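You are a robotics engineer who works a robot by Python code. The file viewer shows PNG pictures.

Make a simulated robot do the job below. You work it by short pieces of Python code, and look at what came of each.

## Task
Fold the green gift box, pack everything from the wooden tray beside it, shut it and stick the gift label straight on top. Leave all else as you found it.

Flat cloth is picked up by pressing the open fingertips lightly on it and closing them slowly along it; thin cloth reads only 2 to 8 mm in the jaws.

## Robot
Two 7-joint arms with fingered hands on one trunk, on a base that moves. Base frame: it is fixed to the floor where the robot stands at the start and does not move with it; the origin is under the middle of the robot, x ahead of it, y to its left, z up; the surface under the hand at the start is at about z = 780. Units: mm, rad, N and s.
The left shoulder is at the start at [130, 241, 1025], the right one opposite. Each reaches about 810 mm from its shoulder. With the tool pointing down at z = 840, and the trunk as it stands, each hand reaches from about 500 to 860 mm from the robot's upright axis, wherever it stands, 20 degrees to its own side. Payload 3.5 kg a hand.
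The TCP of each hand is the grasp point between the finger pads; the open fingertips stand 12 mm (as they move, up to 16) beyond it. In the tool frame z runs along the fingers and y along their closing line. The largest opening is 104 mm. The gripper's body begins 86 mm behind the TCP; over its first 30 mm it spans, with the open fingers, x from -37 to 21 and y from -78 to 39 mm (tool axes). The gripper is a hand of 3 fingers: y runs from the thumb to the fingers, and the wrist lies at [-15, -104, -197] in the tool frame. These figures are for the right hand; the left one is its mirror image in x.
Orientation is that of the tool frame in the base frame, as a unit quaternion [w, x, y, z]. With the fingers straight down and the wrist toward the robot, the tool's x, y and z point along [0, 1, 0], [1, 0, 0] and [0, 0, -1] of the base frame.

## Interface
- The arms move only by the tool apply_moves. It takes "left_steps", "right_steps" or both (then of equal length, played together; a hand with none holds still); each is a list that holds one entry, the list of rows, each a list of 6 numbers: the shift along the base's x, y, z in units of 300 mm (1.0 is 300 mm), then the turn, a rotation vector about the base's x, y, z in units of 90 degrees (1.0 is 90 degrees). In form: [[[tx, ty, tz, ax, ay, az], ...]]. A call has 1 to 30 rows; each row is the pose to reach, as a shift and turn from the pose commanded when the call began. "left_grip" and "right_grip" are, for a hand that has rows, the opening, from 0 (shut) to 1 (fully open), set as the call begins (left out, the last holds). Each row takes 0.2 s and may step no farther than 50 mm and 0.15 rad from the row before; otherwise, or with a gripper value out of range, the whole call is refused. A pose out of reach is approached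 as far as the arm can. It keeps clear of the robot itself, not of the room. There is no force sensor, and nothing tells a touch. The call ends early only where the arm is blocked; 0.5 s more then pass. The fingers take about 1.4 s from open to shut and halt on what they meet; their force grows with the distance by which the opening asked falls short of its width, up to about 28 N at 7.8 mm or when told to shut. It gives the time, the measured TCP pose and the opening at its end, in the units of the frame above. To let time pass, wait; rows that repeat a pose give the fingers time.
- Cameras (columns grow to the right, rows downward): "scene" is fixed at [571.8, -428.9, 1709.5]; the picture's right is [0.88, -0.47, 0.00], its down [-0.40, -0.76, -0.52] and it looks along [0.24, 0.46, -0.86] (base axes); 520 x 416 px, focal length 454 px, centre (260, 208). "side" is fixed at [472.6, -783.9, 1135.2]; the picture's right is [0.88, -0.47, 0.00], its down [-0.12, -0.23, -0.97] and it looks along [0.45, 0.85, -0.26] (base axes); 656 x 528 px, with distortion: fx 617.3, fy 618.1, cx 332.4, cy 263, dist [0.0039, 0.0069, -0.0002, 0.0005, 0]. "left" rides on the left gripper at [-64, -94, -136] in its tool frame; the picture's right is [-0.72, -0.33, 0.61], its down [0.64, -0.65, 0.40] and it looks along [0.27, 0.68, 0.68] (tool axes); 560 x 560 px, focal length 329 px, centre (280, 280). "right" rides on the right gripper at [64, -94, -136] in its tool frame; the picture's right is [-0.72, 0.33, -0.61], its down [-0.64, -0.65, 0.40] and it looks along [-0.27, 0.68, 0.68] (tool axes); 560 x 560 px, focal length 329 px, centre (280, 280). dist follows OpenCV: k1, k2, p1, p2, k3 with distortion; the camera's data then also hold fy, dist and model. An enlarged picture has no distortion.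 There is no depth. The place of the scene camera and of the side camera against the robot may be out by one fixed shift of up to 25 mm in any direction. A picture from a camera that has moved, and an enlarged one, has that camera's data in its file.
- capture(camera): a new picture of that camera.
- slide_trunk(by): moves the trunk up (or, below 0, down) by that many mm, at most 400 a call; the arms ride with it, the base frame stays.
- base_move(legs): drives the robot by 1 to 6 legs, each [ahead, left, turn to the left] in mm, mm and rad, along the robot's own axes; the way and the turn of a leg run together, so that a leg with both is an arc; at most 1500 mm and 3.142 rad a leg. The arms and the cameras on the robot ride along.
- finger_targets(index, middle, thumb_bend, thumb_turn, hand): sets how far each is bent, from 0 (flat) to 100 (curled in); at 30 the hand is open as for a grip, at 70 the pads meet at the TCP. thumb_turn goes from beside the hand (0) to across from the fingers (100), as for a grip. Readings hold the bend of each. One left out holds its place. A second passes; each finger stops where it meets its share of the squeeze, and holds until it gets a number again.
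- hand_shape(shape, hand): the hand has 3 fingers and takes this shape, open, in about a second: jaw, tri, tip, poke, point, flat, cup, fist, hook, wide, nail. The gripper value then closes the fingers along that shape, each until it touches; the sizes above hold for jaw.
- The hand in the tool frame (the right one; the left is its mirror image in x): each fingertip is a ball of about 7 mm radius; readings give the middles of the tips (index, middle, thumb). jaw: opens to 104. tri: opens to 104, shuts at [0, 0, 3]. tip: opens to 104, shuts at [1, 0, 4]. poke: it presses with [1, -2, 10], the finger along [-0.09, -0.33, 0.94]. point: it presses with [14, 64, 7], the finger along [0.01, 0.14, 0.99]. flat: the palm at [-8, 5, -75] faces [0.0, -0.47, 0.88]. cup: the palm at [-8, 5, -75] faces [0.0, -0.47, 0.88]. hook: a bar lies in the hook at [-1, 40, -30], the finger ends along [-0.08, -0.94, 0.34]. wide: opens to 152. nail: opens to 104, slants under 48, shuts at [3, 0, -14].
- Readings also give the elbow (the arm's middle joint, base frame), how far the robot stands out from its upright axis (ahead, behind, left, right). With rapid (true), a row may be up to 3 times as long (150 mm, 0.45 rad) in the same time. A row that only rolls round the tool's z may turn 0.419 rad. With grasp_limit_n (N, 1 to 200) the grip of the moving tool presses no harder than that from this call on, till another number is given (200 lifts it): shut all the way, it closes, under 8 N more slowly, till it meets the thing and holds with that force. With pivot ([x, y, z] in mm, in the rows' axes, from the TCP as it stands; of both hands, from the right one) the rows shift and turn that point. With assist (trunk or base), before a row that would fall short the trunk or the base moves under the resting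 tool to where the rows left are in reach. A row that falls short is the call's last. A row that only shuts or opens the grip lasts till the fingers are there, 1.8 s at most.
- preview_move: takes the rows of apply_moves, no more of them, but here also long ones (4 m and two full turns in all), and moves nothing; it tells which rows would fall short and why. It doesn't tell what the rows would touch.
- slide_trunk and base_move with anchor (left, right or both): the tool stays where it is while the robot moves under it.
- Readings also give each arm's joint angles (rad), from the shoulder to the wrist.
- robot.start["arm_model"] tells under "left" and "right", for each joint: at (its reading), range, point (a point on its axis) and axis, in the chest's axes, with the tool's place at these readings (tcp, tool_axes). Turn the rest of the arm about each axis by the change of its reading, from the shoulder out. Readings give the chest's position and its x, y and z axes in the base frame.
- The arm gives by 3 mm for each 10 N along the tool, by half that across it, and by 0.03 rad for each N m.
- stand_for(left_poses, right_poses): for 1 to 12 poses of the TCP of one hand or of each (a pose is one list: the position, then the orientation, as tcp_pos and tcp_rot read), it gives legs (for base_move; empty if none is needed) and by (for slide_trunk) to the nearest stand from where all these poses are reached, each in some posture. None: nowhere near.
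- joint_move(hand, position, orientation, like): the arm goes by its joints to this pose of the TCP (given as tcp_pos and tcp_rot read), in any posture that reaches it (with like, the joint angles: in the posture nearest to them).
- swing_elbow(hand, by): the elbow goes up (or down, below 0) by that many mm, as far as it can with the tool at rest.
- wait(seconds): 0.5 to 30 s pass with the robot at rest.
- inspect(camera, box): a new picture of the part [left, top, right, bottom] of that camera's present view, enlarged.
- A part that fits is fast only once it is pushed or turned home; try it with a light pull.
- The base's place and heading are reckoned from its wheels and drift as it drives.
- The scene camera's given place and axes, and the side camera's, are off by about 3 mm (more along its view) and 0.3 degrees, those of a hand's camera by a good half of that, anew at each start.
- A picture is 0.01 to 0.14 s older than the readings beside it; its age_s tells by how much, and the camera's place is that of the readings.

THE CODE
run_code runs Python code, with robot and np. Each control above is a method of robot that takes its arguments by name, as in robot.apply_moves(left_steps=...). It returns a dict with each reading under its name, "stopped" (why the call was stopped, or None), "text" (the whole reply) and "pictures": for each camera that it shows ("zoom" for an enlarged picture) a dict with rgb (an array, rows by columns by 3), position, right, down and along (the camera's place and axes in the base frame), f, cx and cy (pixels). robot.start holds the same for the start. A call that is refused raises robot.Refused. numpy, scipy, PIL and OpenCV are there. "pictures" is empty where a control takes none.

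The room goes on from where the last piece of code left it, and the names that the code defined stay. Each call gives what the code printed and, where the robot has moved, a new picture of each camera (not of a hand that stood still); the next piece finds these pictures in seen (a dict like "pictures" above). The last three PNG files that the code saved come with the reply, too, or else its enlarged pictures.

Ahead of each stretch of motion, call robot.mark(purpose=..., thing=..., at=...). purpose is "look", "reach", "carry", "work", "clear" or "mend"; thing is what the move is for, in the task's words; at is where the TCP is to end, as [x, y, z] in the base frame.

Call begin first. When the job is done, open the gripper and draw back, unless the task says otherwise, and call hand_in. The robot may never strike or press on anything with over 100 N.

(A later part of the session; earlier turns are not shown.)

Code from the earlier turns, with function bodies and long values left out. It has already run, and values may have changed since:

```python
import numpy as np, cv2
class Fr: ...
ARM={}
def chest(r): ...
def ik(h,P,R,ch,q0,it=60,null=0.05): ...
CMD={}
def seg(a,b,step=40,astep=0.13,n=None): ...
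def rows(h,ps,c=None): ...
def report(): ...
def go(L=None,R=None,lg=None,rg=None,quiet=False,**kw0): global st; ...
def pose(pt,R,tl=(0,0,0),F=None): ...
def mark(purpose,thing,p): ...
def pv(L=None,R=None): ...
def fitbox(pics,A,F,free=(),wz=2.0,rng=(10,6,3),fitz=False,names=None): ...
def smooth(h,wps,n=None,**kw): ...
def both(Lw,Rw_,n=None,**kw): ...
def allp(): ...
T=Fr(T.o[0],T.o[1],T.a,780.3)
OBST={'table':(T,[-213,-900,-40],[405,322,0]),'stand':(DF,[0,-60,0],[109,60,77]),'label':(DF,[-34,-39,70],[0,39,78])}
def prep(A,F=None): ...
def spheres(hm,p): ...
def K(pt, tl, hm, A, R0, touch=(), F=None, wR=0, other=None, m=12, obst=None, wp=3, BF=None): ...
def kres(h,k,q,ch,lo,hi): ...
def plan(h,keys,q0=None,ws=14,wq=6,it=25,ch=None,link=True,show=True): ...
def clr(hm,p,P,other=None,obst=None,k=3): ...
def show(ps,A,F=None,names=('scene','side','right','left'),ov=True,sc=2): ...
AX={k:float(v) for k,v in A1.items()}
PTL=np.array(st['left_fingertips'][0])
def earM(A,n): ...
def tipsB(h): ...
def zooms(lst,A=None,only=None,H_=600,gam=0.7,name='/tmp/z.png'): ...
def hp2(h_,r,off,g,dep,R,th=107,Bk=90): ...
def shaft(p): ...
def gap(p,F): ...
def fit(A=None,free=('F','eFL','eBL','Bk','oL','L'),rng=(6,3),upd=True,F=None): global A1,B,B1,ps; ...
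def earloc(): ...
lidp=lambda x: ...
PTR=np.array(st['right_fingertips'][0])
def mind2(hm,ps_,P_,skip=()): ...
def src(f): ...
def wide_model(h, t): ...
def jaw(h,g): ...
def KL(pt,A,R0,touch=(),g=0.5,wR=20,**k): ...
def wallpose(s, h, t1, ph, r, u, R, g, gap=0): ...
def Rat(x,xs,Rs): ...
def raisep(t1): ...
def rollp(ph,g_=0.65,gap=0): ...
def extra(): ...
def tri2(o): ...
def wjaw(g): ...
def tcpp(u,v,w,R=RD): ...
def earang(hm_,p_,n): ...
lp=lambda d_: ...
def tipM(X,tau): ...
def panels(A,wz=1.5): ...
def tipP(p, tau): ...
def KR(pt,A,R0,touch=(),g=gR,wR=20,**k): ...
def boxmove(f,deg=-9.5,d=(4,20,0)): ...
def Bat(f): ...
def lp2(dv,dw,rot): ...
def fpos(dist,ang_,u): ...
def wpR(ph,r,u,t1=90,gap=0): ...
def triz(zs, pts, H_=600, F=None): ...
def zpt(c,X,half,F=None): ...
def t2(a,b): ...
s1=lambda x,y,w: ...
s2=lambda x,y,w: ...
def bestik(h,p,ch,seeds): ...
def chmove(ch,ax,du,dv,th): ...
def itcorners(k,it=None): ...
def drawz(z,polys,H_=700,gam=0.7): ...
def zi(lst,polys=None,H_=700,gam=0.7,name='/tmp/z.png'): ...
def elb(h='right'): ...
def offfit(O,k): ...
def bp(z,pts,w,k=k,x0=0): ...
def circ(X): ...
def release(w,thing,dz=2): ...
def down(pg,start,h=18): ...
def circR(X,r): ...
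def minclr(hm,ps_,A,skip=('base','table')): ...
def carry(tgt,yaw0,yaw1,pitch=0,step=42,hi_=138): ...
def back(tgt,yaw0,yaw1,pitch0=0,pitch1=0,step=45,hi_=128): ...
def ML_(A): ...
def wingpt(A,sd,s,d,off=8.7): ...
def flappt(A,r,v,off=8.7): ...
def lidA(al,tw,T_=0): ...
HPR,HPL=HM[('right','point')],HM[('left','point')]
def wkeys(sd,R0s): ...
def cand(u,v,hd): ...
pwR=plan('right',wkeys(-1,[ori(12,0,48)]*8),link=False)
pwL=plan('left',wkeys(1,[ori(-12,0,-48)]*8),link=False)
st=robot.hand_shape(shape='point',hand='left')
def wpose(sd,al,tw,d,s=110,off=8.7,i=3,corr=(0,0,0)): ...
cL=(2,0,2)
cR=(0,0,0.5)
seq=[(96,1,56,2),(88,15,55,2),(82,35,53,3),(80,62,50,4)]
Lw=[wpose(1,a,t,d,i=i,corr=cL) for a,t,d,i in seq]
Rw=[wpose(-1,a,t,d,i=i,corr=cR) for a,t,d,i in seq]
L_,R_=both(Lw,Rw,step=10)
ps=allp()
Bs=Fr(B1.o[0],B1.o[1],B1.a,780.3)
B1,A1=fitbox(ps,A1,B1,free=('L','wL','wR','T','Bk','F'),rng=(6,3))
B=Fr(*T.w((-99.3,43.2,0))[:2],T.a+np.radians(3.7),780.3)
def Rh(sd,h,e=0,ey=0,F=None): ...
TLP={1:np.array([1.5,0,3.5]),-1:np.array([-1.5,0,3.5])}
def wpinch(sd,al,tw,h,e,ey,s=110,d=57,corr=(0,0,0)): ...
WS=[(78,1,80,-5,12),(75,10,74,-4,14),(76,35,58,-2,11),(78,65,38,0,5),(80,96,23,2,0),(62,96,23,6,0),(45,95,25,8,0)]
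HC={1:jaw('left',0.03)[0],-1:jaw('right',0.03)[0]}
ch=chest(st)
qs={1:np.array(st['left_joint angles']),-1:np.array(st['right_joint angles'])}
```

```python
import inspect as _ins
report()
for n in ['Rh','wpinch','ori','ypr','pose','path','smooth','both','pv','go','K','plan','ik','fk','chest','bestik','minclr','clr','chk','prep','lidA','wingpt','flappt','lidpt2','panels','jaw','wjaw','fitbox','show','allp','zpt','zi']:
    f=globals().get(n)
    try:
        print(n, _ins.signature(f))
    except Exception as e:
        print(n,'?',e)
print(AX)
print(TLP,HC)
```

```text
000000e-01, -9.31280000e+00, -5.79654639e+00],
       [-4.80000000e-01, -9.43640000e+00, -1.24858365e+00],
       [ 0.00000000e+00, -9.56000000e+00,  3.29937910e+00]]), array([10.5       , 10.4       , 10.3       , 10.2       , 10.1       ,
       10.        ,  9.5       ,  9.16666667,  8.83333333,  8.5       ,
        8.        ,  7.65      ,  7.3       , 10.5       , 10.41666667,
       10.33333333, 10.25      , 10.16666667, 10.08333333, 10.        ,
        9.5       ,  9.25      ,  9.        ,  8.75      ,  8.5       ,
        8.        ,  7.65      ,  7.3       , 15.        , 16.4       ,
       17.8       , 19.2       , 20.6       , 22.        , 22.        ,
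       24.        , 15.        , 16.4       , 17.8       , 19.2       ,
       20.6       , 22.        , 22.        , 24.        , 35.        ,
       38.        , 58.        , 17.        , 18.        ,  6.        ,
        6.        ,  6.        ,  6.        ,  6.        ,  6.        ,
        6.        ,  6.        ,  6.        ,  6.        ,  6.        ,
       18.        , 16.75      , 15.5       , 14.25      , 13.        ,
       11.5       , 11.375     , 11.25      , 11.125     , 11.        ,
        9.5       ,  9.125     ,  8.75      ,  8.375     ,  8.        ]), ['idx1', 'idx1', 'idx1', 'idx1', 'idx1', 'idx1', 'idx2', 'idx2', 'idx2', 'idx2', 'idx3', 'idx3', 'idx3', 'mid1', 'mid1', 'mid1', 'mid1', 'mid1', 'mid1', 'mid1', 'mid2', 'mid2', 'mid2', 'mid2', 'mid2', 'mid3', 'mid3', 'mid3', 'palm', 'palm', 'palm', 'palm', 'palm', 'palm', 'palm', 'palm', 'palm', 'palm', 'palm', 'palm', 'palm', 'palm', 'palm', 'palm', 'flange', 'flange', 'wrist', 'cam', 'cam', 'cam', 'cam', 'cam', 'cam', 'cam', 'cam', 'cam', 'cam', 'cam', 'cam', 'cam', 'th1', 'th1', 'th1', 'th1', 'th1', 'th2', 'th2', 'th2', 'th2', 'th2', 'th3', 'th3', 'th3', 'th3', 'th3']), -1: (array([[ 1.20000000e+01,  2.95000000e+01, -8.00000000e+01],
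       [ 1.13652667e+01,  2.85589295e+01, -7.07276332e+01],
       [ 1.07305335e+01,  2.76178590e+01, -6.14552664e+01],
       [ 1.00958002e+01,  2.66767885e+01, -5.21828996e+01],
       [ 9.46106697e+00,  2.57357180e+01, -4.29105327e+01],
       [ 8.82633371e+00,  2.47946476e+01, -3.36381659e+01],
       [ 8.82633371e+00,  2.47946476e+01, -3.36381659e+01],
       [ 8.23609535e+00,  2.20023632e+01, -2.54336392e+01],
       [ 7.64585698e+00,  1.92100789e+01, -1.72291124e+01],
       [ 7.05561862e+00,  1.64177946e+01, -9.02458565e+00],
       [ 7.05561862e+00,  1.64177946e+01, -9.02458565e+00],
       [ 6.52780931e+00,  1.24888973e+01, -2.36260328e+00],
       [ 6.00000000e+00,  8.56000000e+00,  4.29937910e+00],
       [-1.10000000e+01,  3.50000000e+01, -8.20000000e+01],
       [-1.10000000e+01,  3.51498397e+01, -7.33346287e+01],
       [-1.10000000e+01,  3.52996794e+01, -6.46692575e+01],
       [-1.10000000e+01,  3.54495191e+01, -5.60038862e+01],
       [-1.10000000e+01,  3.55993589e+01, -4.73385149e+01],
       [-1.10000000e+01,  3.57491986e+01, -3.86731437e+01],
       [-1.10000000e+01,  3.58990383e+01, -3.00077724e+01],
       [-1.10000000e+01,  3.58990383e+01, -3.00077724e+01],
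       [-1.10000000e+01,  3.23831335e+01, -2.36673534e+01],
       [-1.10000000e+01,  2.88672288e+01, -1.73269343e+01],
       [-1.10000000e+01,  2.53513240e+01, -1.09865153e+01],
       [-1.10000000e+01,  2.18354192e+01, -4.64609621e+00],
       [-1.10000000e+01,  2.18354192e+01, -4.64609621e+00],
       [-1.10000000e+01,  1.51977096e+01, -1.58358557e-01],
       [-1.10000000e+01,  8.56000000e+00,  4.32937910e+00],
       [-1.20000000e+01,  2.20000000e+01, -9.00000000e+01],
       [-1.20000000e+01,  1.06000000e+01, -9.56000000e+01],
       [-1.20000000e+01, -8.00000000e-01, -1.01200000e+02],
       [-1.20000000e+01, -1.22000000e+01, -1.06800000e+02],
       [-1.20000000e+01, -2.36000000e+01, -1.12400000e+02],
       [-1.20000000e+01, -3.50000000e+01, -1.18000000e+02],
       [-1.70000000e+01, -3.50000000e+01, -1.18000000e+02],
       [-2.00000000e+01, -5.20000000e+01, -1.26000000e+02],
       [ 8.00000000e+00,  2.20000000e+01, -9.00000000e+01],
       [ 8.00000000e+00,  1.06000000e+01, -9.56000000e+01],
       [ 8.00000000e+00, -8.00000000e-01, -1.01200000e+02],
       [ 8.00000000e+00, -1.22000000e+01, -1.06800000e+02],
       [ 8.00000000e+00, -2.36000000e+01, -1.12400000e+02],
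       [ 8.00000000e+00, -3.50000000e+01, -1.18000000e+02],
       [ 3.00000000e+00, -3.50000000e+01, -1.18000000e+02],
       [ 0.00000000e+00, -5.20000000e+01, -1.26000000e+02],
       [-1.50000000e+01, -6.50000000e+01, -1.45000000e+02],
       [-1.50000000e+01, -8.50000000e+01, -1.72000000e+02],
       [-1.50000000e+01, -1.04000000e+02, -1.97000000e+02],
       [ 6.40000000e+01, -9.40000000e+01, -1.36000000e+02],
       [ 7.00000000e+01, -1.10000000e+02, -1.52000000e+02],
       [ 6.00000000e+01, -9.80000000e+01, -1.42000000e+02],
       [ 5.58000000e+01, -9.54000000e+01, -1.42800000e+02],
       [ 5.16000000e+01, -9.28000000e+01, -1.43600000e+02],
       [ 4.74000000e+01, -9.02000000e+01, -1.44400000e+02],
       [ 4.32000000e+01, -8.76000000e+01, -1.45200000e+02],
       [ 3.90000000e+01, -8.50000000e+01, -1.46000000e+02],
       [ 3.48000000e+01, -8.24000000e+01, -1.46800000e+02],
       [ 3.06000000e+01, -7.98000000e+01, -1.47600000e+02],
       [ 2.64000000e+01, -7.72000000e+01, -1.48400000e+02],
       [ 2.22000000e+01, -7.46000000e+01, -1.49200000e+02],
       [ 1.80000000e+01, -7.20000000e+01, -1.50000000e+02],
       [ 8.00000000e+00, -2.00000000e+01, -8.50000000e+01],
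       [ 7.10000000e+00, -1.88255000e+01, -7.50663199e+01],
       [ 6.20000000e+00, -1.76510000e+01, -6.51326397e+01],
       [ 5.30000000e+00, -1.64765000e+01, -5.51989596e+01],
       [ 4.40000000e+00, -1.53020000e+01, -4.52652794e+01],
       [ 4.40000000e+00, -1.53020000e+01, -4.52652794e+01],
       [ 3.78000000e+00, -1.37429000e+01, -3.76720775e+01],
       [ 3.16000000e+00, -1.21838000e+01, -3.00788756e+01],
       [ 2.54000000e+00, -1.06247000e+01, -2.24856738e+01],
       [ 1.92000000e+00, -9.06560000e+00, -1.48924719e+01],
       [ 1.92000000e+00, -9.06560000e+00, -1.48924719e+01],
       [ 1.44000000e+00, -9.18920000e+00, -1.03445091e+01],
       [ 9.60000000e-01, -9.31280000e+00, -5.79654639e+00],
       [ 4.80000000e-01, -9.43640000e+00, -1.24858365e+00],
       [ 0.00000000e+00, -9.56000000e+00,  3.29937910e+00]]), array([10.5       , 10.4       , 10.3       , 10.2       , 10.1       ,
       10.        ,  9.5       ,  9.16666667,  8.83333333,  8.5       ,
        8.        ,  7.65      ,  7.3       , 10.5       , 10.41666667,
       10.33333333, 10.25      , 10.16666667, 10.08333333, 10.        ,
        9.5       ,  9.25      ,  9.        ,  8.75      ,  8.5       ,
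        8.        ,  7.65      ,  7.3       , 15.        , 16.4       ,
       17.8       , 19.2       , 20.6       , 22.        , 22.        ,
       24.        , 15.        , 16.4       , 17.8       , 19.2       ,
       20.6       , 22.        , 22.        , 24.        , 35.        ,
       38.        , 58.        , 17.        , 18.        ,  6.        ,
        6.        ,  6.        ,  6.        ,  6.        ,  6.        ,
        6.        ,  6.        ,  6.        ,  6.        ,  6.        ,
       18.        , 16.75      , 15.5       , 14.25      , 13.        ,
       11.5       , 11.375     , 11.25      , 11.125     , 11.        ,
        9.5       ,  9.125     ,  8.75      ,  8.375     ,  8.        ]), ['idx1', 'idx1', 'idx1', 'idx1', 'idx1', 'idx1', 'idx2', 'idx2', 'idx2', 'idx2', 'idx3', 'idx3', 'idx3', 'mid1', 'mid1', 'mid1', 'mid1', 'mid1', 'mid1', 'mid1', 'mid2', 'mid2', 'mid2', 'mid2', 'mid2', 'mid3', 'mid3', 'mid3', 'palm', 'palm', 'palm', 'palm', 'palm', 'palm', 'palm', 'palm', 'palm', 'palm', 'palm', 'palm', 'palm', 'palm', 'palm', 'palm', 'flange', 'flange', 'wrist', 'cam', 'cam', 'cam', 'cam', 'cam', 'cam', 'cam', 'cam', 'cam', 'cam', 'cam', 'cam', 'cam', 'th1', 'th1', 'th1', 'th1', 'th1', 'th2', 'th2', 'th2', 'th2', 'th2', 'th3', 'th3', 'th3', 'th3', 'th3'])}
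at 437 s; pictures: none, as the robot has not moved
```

```python
report()
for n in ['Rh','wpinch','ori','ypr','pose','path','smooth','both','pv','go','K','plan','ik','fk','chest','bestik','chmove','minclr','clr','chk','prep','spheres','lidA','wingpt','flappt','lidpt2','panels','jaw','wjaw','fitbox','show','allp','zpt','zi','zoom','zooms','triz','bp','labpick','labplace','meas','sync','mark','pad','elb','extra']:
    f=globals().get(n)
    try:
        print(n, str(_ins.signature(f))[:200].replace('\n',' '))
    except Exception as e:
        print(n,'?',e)
print(AX)
print(TLP)
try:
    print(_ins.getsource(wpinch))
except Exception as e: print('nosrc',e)
```

```text
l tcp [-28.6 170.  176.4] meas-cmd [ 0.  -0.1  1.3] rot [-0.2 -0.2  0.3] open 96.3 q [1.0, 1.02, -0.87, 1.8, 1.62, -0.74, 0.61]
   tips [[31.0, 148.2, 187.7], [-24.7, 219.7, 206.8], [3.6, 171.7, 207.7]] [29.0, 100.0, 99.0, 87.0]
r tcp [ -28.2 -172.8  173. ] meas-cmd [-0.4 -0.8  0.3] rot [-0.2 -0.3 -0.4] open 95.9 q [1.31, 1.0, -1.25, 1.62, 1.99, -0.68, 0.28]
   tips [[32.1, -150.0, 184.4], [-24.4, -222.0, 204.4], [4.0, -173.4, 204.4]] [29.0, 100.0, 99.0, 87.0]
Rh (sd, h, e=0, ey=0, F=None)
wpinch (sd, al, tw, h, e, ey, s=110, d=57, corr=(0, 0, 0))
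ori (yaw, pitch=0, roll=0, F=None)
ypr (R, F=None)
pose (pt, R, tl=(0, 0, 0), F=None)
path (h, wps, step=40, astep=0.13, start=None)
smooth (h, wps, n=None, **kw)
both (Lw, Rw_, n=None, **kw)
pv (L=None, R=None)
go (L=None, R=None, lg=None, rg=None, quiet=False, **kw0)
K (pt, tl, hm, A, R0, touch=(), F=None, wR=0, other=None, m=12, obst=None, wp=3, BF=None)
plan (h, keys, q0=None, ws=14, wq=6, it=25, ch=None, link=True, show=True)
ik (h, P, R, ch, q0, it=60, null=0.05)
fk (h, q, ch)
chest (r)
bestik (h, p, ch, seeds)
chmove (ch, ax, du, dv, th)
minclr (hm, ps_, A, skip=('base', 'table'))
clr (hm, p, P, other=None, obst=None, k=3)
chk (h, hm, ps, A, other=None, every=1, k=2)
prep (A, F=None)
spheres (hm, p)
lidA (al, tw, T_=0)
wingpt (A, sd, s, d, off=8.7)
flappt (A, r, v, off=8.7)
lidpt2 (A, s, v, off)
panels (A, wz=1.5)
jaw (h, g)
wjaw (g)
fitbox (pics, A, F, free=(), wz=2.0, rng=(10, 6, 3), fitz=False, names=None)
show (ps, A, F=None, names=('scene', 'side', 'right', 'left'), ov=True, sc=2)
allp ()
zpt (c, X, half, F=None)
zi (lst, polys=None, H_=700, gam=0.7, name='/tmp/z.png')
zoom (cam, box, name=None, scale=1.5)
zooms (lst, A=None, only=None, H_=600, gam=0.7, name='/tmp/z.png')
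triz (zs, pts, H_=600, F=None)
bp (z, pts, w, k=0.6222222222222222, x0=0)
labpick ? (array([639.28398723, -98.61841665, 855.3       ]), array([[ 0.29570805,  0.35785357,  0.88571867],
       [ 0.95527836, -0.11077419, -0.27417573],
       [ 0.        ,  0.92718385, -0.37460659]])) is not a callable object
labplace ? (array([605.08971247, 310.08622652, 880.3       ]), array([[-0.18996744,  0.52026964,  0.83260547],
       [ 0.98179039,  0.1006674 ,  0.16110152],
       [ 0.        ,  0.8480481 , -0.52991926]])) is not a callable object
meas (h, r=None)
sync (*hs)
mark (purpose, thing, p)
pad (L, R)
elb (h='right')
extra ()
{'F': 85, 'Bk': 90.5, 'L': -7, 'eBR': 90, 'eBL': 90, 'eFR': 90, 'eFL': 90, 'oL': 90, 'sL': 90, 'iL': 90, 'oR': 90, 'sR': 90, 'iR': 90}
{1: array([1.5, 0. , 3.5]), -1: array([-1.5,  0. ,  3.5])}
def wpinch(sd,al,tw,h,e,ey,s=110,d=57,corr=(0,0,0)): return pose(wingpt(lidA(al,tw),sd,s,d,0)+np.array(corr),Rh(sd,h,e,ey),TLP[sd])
at 437 s; pictures: none, as the robot has not moved
```

```python
ps=allp(); A=lidA(62,3); show(ps,A,B,ov=False)
```

```text
at 437 s; pictures: fixed.png, hands.png
```

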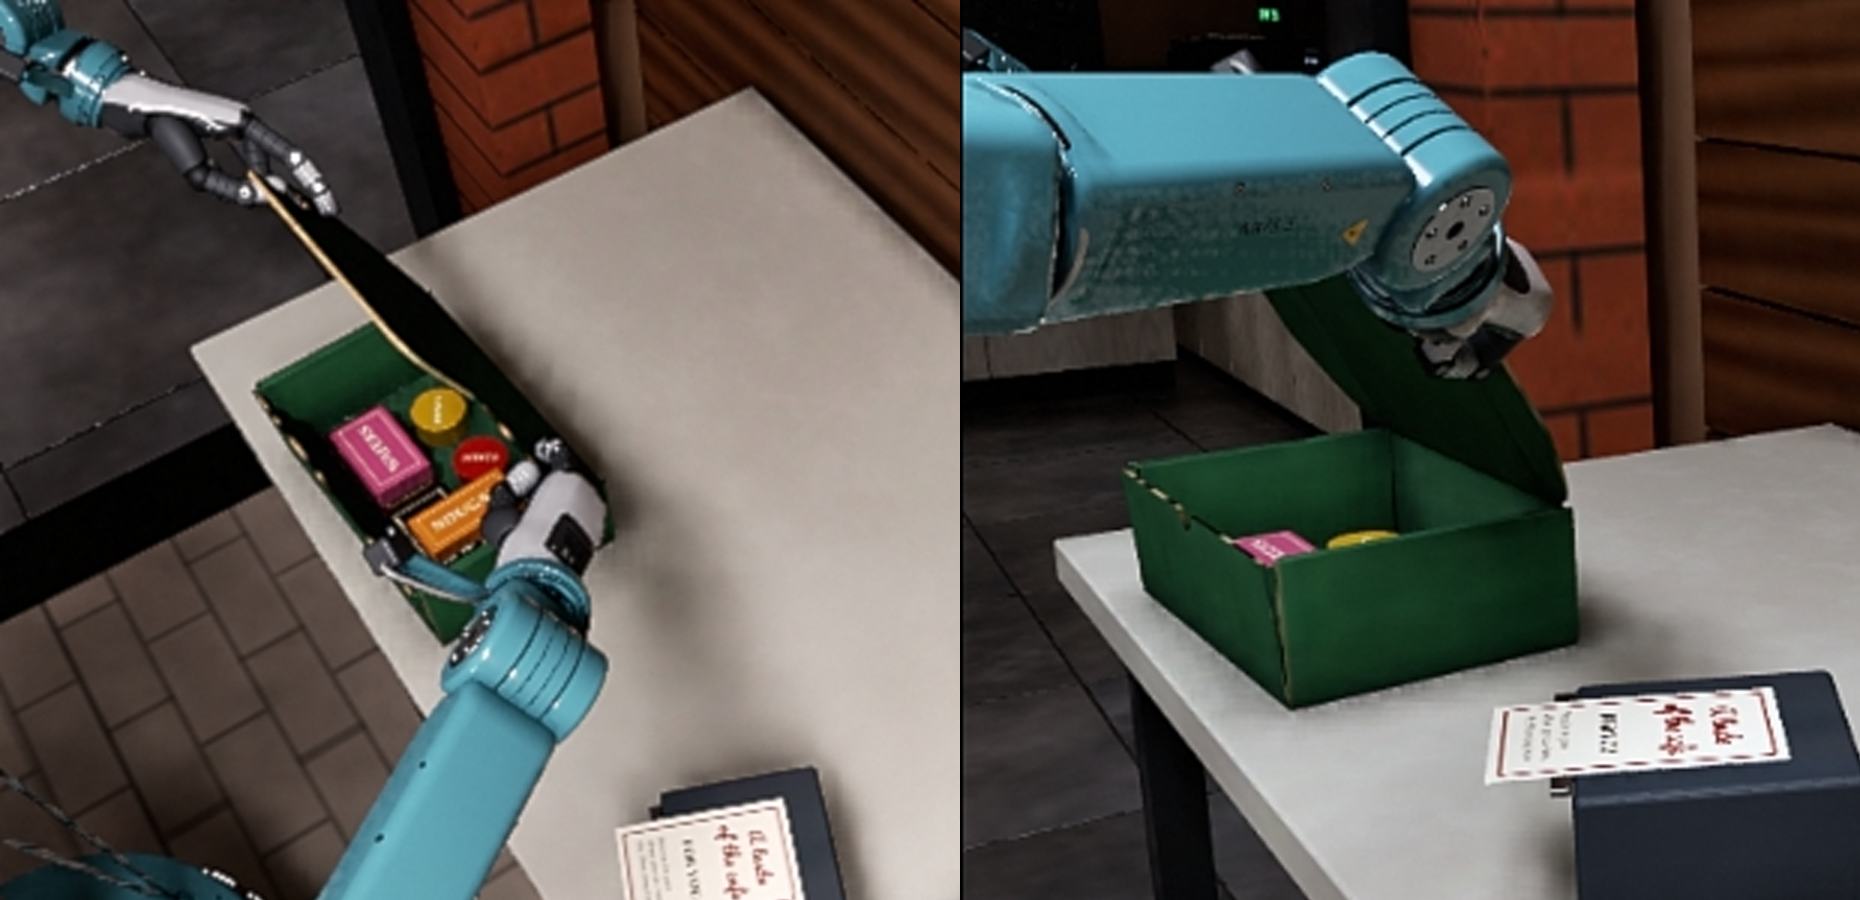

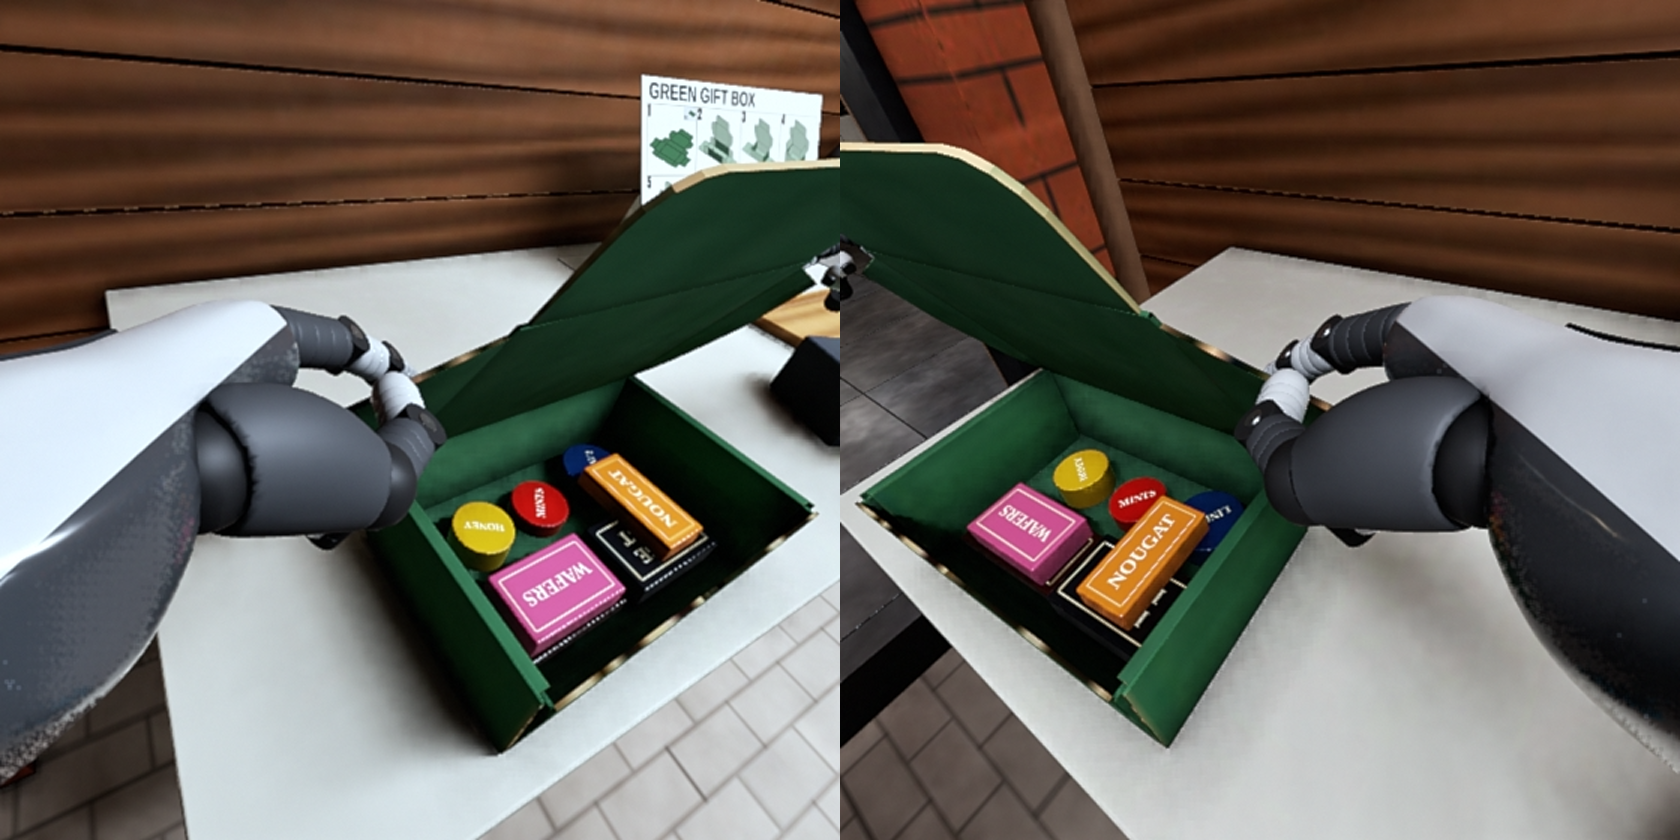

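```python
print(ARM['left']['rg'].T, ARM['right']['rg'].T); print({k:(np.round(T.l(v[0].o)),v[1],v[2]) for k,v in OBST.items()})
```

```text
[[-1.15192 -0.40143 -2.56563  0.03491 -2.86234 -2.00713 -3.00197]
 [ 2.96706  2.56563  2.56563  2.51327  2.86234  2.00713  3.00197]] [[-1.15192 -0.40143 -2.56563  0.03491 -2.86234 -2.00713 -3.00197]
 [ 2.96706  2.56563  2.56563  2.51327  2.86234  2.00713  3.00197]]
{'table': (array([0., 0., 0.]), [-213, -900, -40], [405, 322, 0]), 'stand': (array([-138., -378.,    0.]), [-8, -72, 0], [121, 72, 89]), 'label': (array([-138., -378.,    0.]), [-48, -52, 55], [0, 52, 92])}
at 437 s; pictures: none, as the robot has not moved
```

```python
_kres0=kres
def kres(h,k,q,ch,lo,hi):
    r,R=_kres0(h,k,q,ch,lo,hi)
    ex=[]
    if 'ay' in k: ex=list((R[:,1]-k['ay'][0])*k['ay'][1])
    if 'sing' in k: ex.append(max(0,k['sing']-abs(q[5]))*60)
    return np.r_[r,ex],R
def Rw2(sd,al,ph,psi=0,F=None):
    # ph: turn of the closing line about the wing crease; psi>0: hand points down along the crease
    F=F or B;a,ph,psi=np.radians([al,ph,psi]);s=np.array([-np.cos(a),0,np.sin(a)]);n=np.array([np.sin(a),0,np.cos(a)]);v=np.array([0,sd,0.])
    y=n*np.cos(ph)+v*np.sin(ph);z=-(v*np.cos(ph)-n*np.sin(ph));z=z*np.cos(psi)-s*np.sin(psi)
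    return F.R@np.array([np.cross(y,z),y,z]).T
def psiof(sd,al,R):
    a=np.radians(al);s=B.R@np.array([-np.cos(a),0,np.sin(a)]);return np.degrees(np.arcsin(-R[:,2]@s))
HN={1:'left',-1:'right'}
KS=[(76,2,22),(82,15,40),(83,35,52),(82,65,64),(81,95,70),(62,95,70),(45,95,70)]
for sd in (1,-1):
    h=HN[sd];keys=[]
    for al,tw,ph in KS:
        R0=Rw2(sd,al,ph,20);k=K(wingpt(lidA(al,tw),sd,110,58,0),TLP[sd],HC[sd],lidA(al,tw),R0,touch=('wL','wR'),wR=3);k['ay']=(R0[:,1],150);k['sing']=0.45;keys.append(k)
    out=plan(h,keys);print([round(psiof(sd,k[0],o[1])) for k,o in zip(KS,out)])
print(list(panels(lidA(70,0)).keys()))
```

```text
0 [ 52. 175. 188.] ypr [23, 13, -65] e0 [ 0.5  0.7 -0.4  1.9  0.5 -0.6  1.4] wL/mid3:-2 L/th3:44 T/th3:66
1 [ 51. 173. 188.] ypr [40, 6, -73] e0 [ 0.4  0.4 -0.3  2.   0.  -0.7  1.7] wL/mid3:-2 L/th3:44 T/th3:65
2 [ 34. 165. 187.] ypr [52, 4, -79] e0 [ 0.3  0.2 -0.3  2.1 -0.4 -0.8  2. ] wL/mid3:-1 L/th3:46 T/th3:66
3 [ 13. 142. 183.] ypr [64, 4, -84] e0 [ 0.2  0.1 -0.4  2.  -0.9 -0.9  2.3] wL/th2:-3 L/idx3:47 T/idx3:63
4 [  7. 112. 181.] ypr [70, 3, -89] e0 [ 0.2 -0.  -0.5  1.9 -1.3 -0.9  2.6] wL/th3:-7 L/idx3:44 T/idx3:59
5 [-22. 112. 151.] ypr [72, 9, -91] e1 [ 0.2  0.  -0.6  1.8 -1.5 -1.   2.8] wL/th2:-8 L/idx3:42 F/palm:50
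6 [-38. 112. 118.] ypr [76, 14, -87] e1 [ 0.2  0.  -0.7  1.7 -1.6 -1.1  2.8] wL/th2:-9 oL/mid3:21 iL/mid3:21
[30, 22, 17, 13, 9, 25, 46]
0 [  52. -175.  188.] ypr [-23, 13, 72] e0 [ 1.6  1.  -1.9  1.7  2.2  0.4  0.5] wR/mid3:-2 L/th3:44 T/th3:66
1 [  51. -173.  188.] ypr [-40, 6, 83] e0 [ 1.3  0.9 -1.6  1.8  2.4  0.8  0.3] wR/mid3:-1 L/th3:44 T/th3:65
2 [  34. -165.  187.] ypr [-52, 4, 90] e0 [ 1.   0.8 -1.3  1.9  2.4  1.   0.2] wR/mid3:-1 L/th3:46 T/th3:66
3 [  13. -142.  183.] ypr [-64, 4, 97] e0 [ 0.7  0.6 -1.1  1.9  2.2  1.2  0. ] wR/th2:-2 L/idx3:48 F/palm:53
4 [   7. -112.  181.] ypr [-70, 3, 102] e1 [ 0.6  0.3 -1.   1.8  1.9  1.2  0. ] wR/th3:-6 F/palm:40 oR/palm:42
5 [ -22. -112.  151.] ypr [-72, 9, 105] e1 [ 0.4  0.3 -1.   1.7  1.6  1.2  0.1] wR/th3:-7 F/palm:27 eFR/palm:28
6 [ -38. -112.  118.] ypr [-76, 14, 106] e1 [ 0.4  0.2 -0.9  1.5  1.4  1.3  0.2] wR/th2:-8 F/th1:10 eFR/th1:15
[24, 12, 5, 1, -3, 11, 27]
['base', 'F', 'Bk', 'L', 'T', 'eFL', 'eBL', 'wL', 'oL', 'iL', 'slotL1', 'slotL-1', 'eFR', 'eBR', 'wR', 'oR', 'iR', 'slotR1', 'slotR-1']
at 437 s; pictures: none, as the robot has not moved
```

```python
report()
HP={1:HPL,-1:HPR};PT={1:PTL,-1:PTR}
KS=[(76,2,22,28),(82,15,40,20),(83,35,52,14),(82,65,64,10),(81,95,70,8),(62,95,70,20),(45,95,70,38)]
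def wp_(sd,al,tw,ph,psi,back=0,s=110,d=58,corr=(0,0,0)):
    R=Rw2(sd,al,ph,psi);p=pose(wingpt(lidA(al,tw),sd,s,d,0)+np.array(corr),R,TLP[sd]);return (p[0]-R[:,2]*back,R)
WD={}
for sd in(1,-1):
    h=HN[sd];pre=wp_(sd,*KS[0],back=52)
    Rm=seg(CMD[h],pre,n=3)[0][1]
    w1=pose(wingpt(lidA(78,2),sd,118,52,10),Rm,PT[sd])
    WD[sd]=[w1,pre]
    pth=smooth(h,WD[sd],step=30)
    for i,p in enumerate(pth):
        tip=B.l(p[0]+p[1]@PT[sd]);al=min(77,62+np.degrees((tip[0]-31)/105))
        print(h[0],i,np.round(B.l(p[0])),np.round(tip),round(al),clr(HP[sd],p,prep(lidA(al,3))))
    for al in (70,78,86): print('  open jaw',al,clr(jaw(h,1)[0],pre,prep(lidA(al,3))),'|',clr(jaw(h,0)[0],pre,prep(lidA(al,3))))
Lf=WD[1]+[wp_(1,*k) for k in KS];Rf=WD[-1]+[wp_(-1,*k) for k in KS]
print(pv(Lf,Rf))
print(robot.preview_move(left_steps=rows('left',Lf),right_steps=rows('right',Rf))['text'][:1500])
```

```text
l tcp [-28.6 170.  176.4] meas-cmd [ 0.  -0.1  1.3] rot [-0.2 -0.2  0.3] open 96.3 q [1.0, 1.02, -0.87, 1.8, 1.62, -0.74, 0.61]
   tips [[31.0, 148.2, 187.7], [-24.7, 219.7, 206.8], [3.6, 171.7, 207.7]] [29.0, 100.0, 99.0, 87.0]
r tcp [ -28.2 -172.8  173. ] meas-cmd [-0.4 -0.8  0.3] rot [-0.2 -0.3 -0.4] open 95.9 q [1.31, 1.0, -1.25, 1.62, 1.99, -0.68, 0.28]
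   tips [[32.1, -150.0, 184.4], [-24.4, -222.0, 204.4], [4.0, -173.4, 204.4]] [29.0, 100.0, 99.0, 87.0]
l 0 [-19. 173. 177.] [ 41. 154. 189.] 68 wL/idx3:-2 L/idx3:27 T/idx3:51
l 1 [ -4. 177. 181.] [ 57. 165. 196.] 76 wL/idx2:-3 L/idx3:38 T/idx3:58
l 2 [  6. 185. 186.] [ 68. 179. 204.] 77 wL/idx2:8 L/idx3:54 T/idx3:68
l 3 [ 13. 195. 193.] [ 74. 196. 214.] 77 wL/idx3:19 L/idx3:72 T/idx3:82
l 4 [ 19. 205. 200.] [ 78. 213. 223.] 77 wL/idx3:34 L/idx3:91 T/idx3:97
l 5 [ 25. 215. 207.] [ 83. 230. 232.] 77 wL/idx3:52 L/th2:104 T/th2:108
l 6 [ 28. 220. 210.] [ 84. 237. 236.] 77 wL/th3:58 L/th2:109 T/th2:113
  open jaw 70 wL/th2:49 L/th3:89 T/th3:94 | wL/th3:20 L/th3:88 T/th3:95
  open jaw 78 wL/idx3:53 L/th3:102 T/th3:108 | wL/idx3:25 L/idx3:91 T/idx3:98
  open jaw 86 wL/idx3:45 L/idx3:111 T/idx3:116 | wL/idx3:35 L/idx3:96 T/idx3:103
r 0 [ -18. -174.  175.] [  41. -155.  188.] 68 wR/idx3:-3 L/idx3:28 T/idx3:53
r 1 [  -3. -178.  179.] [  57. -165.  196.] 76 wR/idx3:-2 L/idx3:39 T/idx3:58
r 2 [   7. -185.  185.] [  68. -179.  205.] 77 wR/idx2:9 L/idx3:54 T/idx3:68
r 3 [  13. -195.  192.] [  73. -196.  214.] 77 wR/idx3:19 L/idx3:72 T/idx3:81
r 4 [  19. -205.  200.] [  78. -213.  224.] 77 wR/idx3:34 L/idx3:91 T/idx3:97
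r 5 [  25. -215.  207.] [  82. -230.  233.] 77 wR/idx3:51 L/th2:104 T/th2:108
r 6 [  28. -220.  210.] [  84. -237.  237.] 77 wR/th3:58 label/wrist:108 L/th2:109
  open jaw 70 wR/th2:49 L/th3:89 T/th3:94 | wR/th3:20 L/th3:88 T/th3:95
  open jaw 78 wR/idx3:53 L/th3:102 label/wrist:108 | wR/idx3:25 L/idx3:91 T/idx3:98
  open jaw 86 wR/idx3:45 label/wrist:108 L/idx3:111 | wR/idx3:35 L/idx3:96 T/idx3:103
ok
every row is in reach
left fingertips at the last pose, as now bent (base frame): [[581.0, 477.0, 929.0], [524.0, 419.0, 883.0], [553.0, 447.0, 922.0]]
right fingertips at the last pose, as now bent (base frame): [[647.0, 145.0, 928.0], [572.0, 176.0, 883.0], [609.0, 161.0, 922.0]]
at 437 s; pictures: scene, side
```

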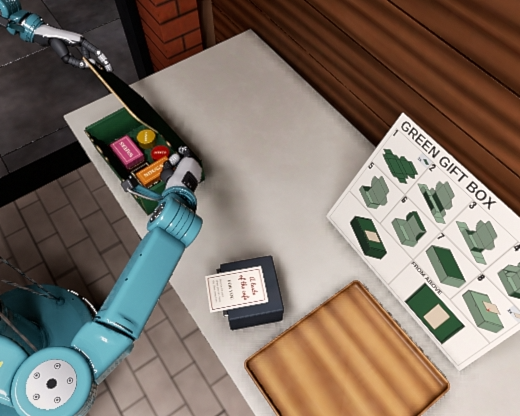

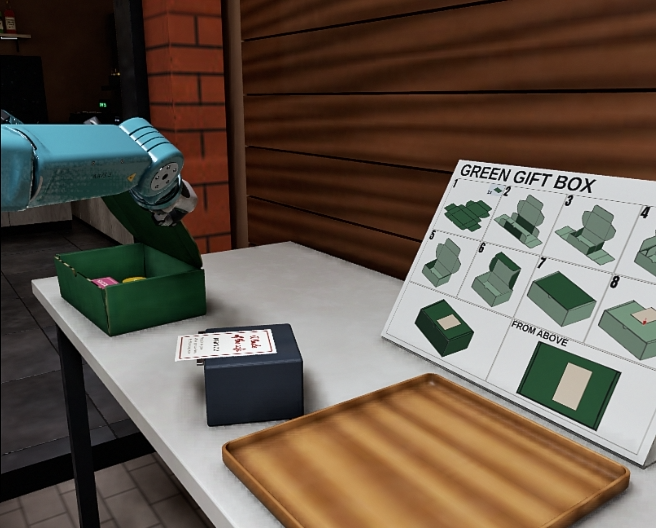

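```python
zs=zi([('side',(410,225,530,345)),('side',(520,240,656,376))],polys=[],H_=850,gam=1.0)
```

```text
at 437 s; pictures: none, as the robot has not moved
```

View /tmp/z.png

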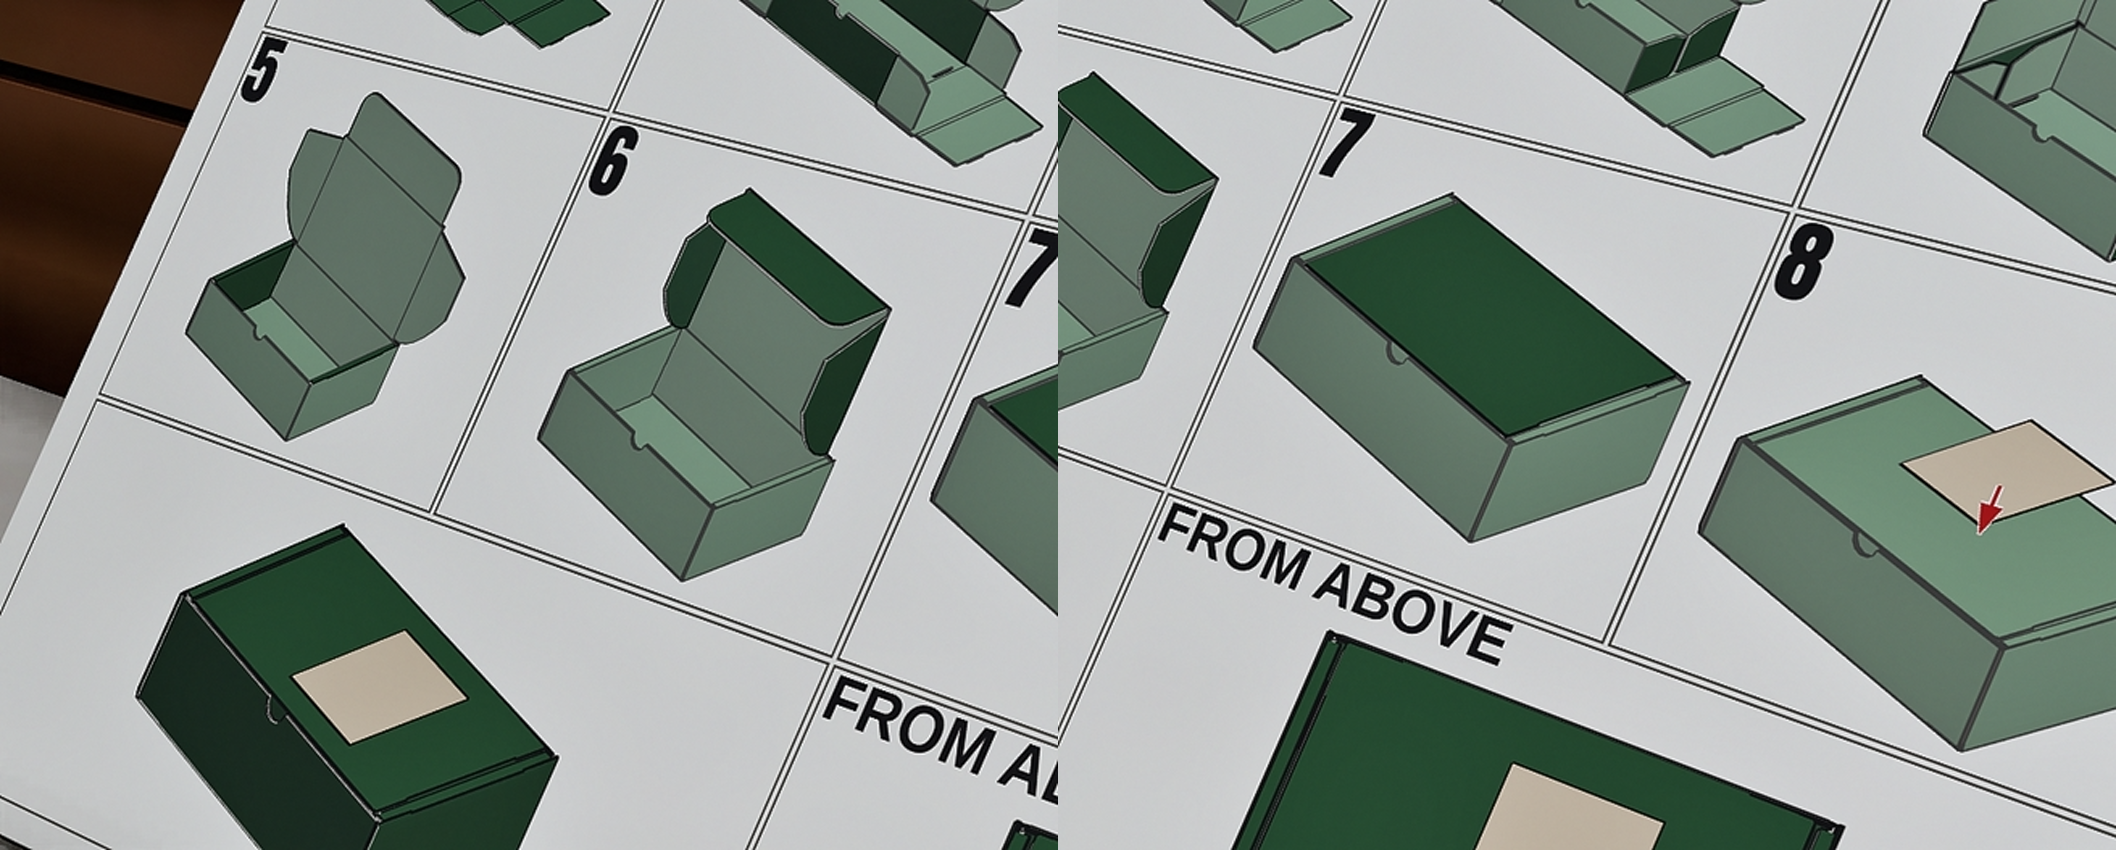

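```python
for sd in(1,-1): WD[sd][1]=wp_(sd,*KS[0],back=48)
L_,R_=both(WD[1],WD[-1],step=30)
print(pv(L_,R_),len(L_))
mark('reach','lid wings of the gift box',R_[-1])
go(L_,R_,quiet=True)
st=robot.hand_shape(shape='jaw',hand='left');st=robot.hand_shape(shape='jaw',hand='right');report()
ps=allp();B1,A1=fitbox(ps,lidA(77,3),B,free=('L','wL','wR','T'),rng=(14,8,4));show(ps,A1,B1)
```

```text
ok 7
l tcp [ 29.8 217.  207.7] meas-cmd [ 0.1  0.5 -0.7] rot [-0.  0.  0.] open 98.7 q [0.48, 0.9, -0.41, 1.96, 0.55, -0.42, 1.56]
   tips [[81.4, 232.5, 224.0], [84.1, 239.9, 209.6], [-22.4, 193.2, 194.0]] [31.0, 30.0, 33.0, 97.0]
r tcp [  30.3 -217.5  208.2] meas-cmd [ 0.5 -1.  -0.2] rot [ 0.2 -0.1  0. ] open 96.3 q [0.75, 0.98, -0.71, 1.81, 0.77, -0.25, 1.48]
   tips [[84.5, -235.4, 227.4], [82.1, -238.5, 208.4], [-18.8, -193.2, 195.6]] [31.0, 33.0, 32.0, 96.0]
n [53, 75, 463, 406] med 1.41 in T [-98.6  43.1   0. ] 4.47 {'L': np.float64(11.5), 'wL': np.float64(-8.9), 'wR': np.float64(-46.5), 'T': np.float64(-23.3)}
at 441 s; pictures: scene, right, left, side, fixed.png, hands.png
```

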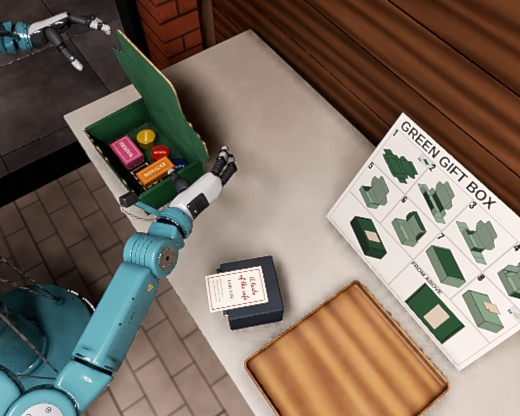

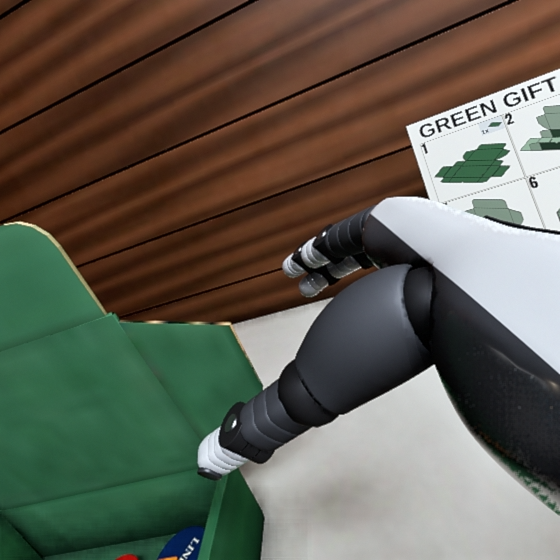

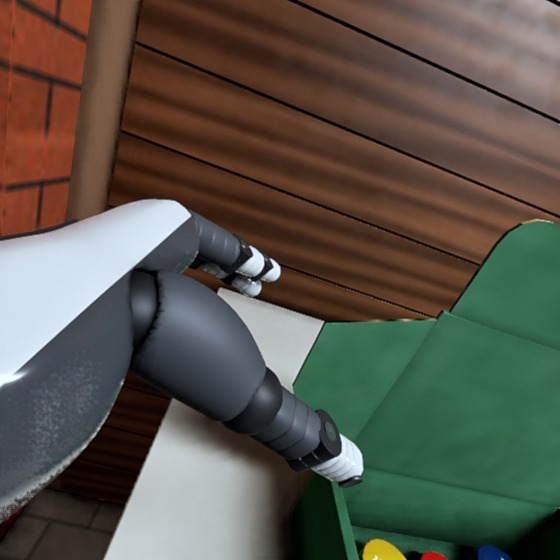

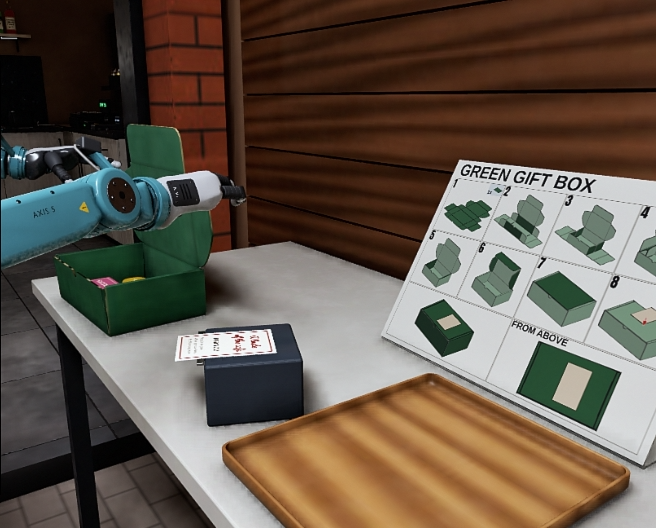

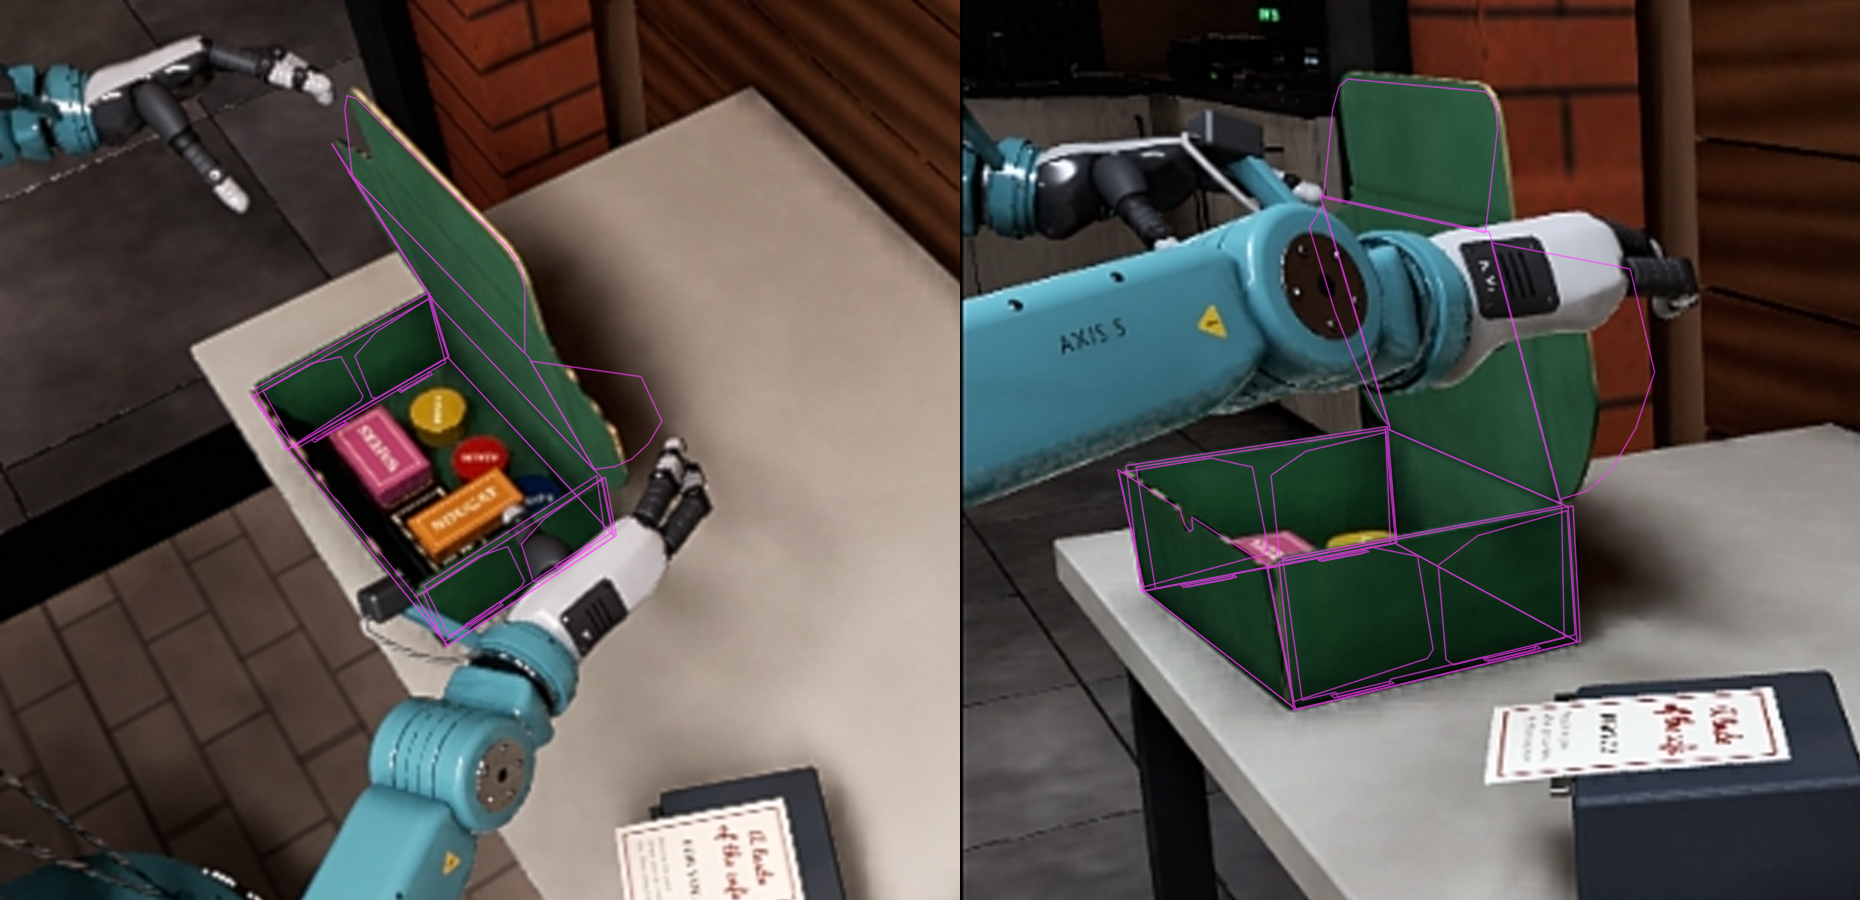

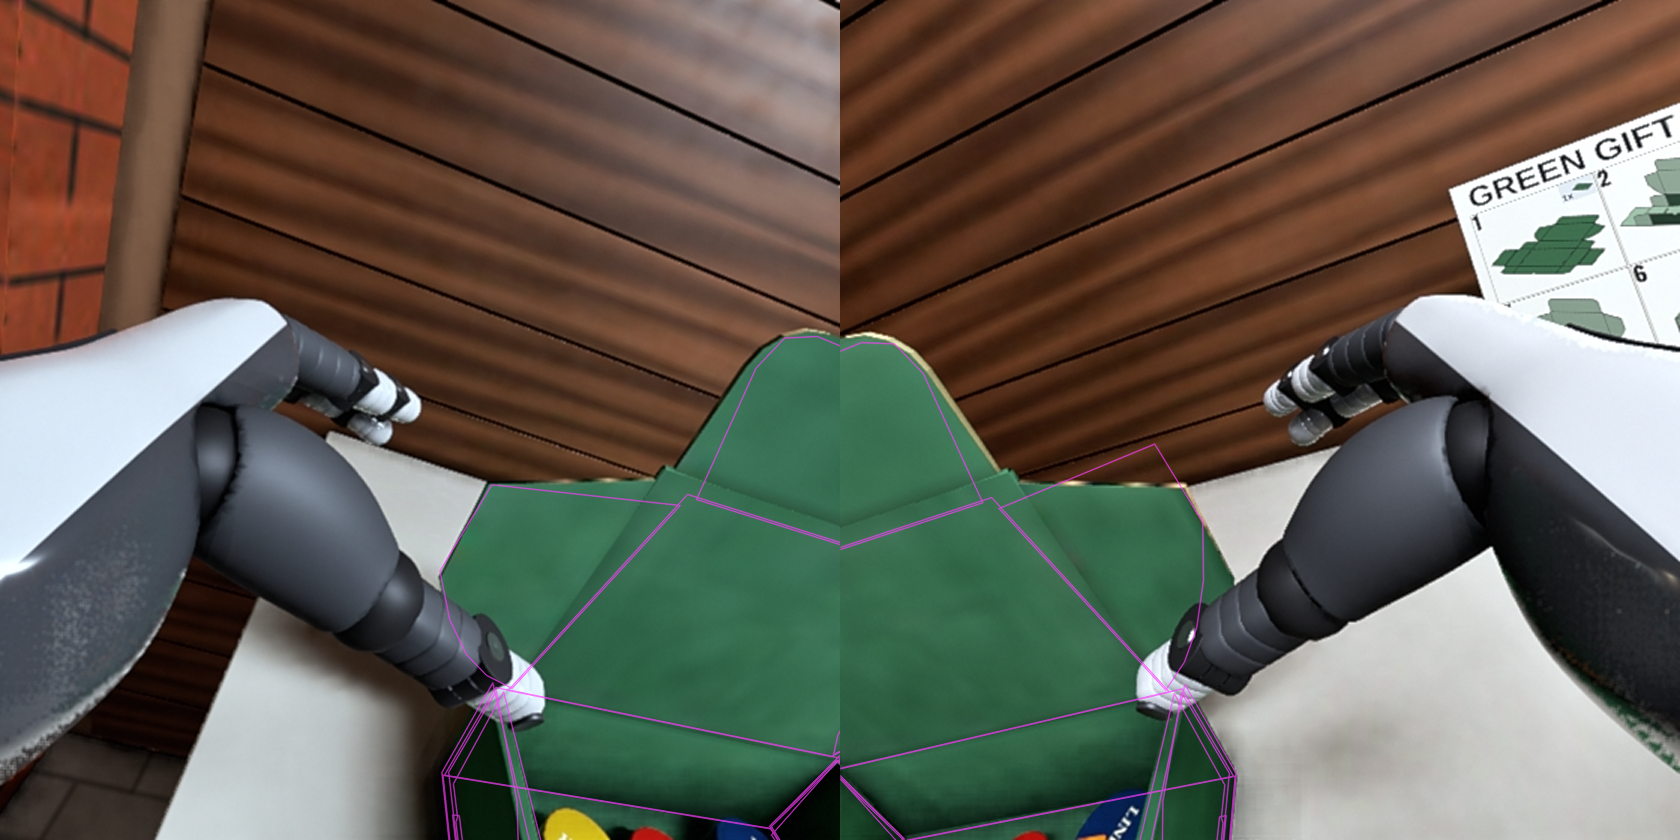

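```python
B1,A1=fitbox(ps,lidA(86,2),B,free=('L',),rng=(10,6,3))
B1,A1=fitbox(ps,A1,B1,free=('L','wL','wR','T','F','Bk'),rng=(4,3));show(ps,A1,B1)
```

```text
n [56, 83, 434, 396] med 1.08 in T [-98.9  44.4  -0. ] 4.1 {'L': np.float64(4.6)}
n [61, 86, 434, 394] med 1.01 in T [-98.6  44.1  -0. ] 4.05 {'L': np.float64(7.3), 'wL': np.float64(3.2), 'wR': np.float64(4.1), 'T': np.float64(-1.2), 'F': np.float64(83.9), 'Bk': np.float64(88.8)}
at 441 s; pictures: fixed.png, hands.png
```

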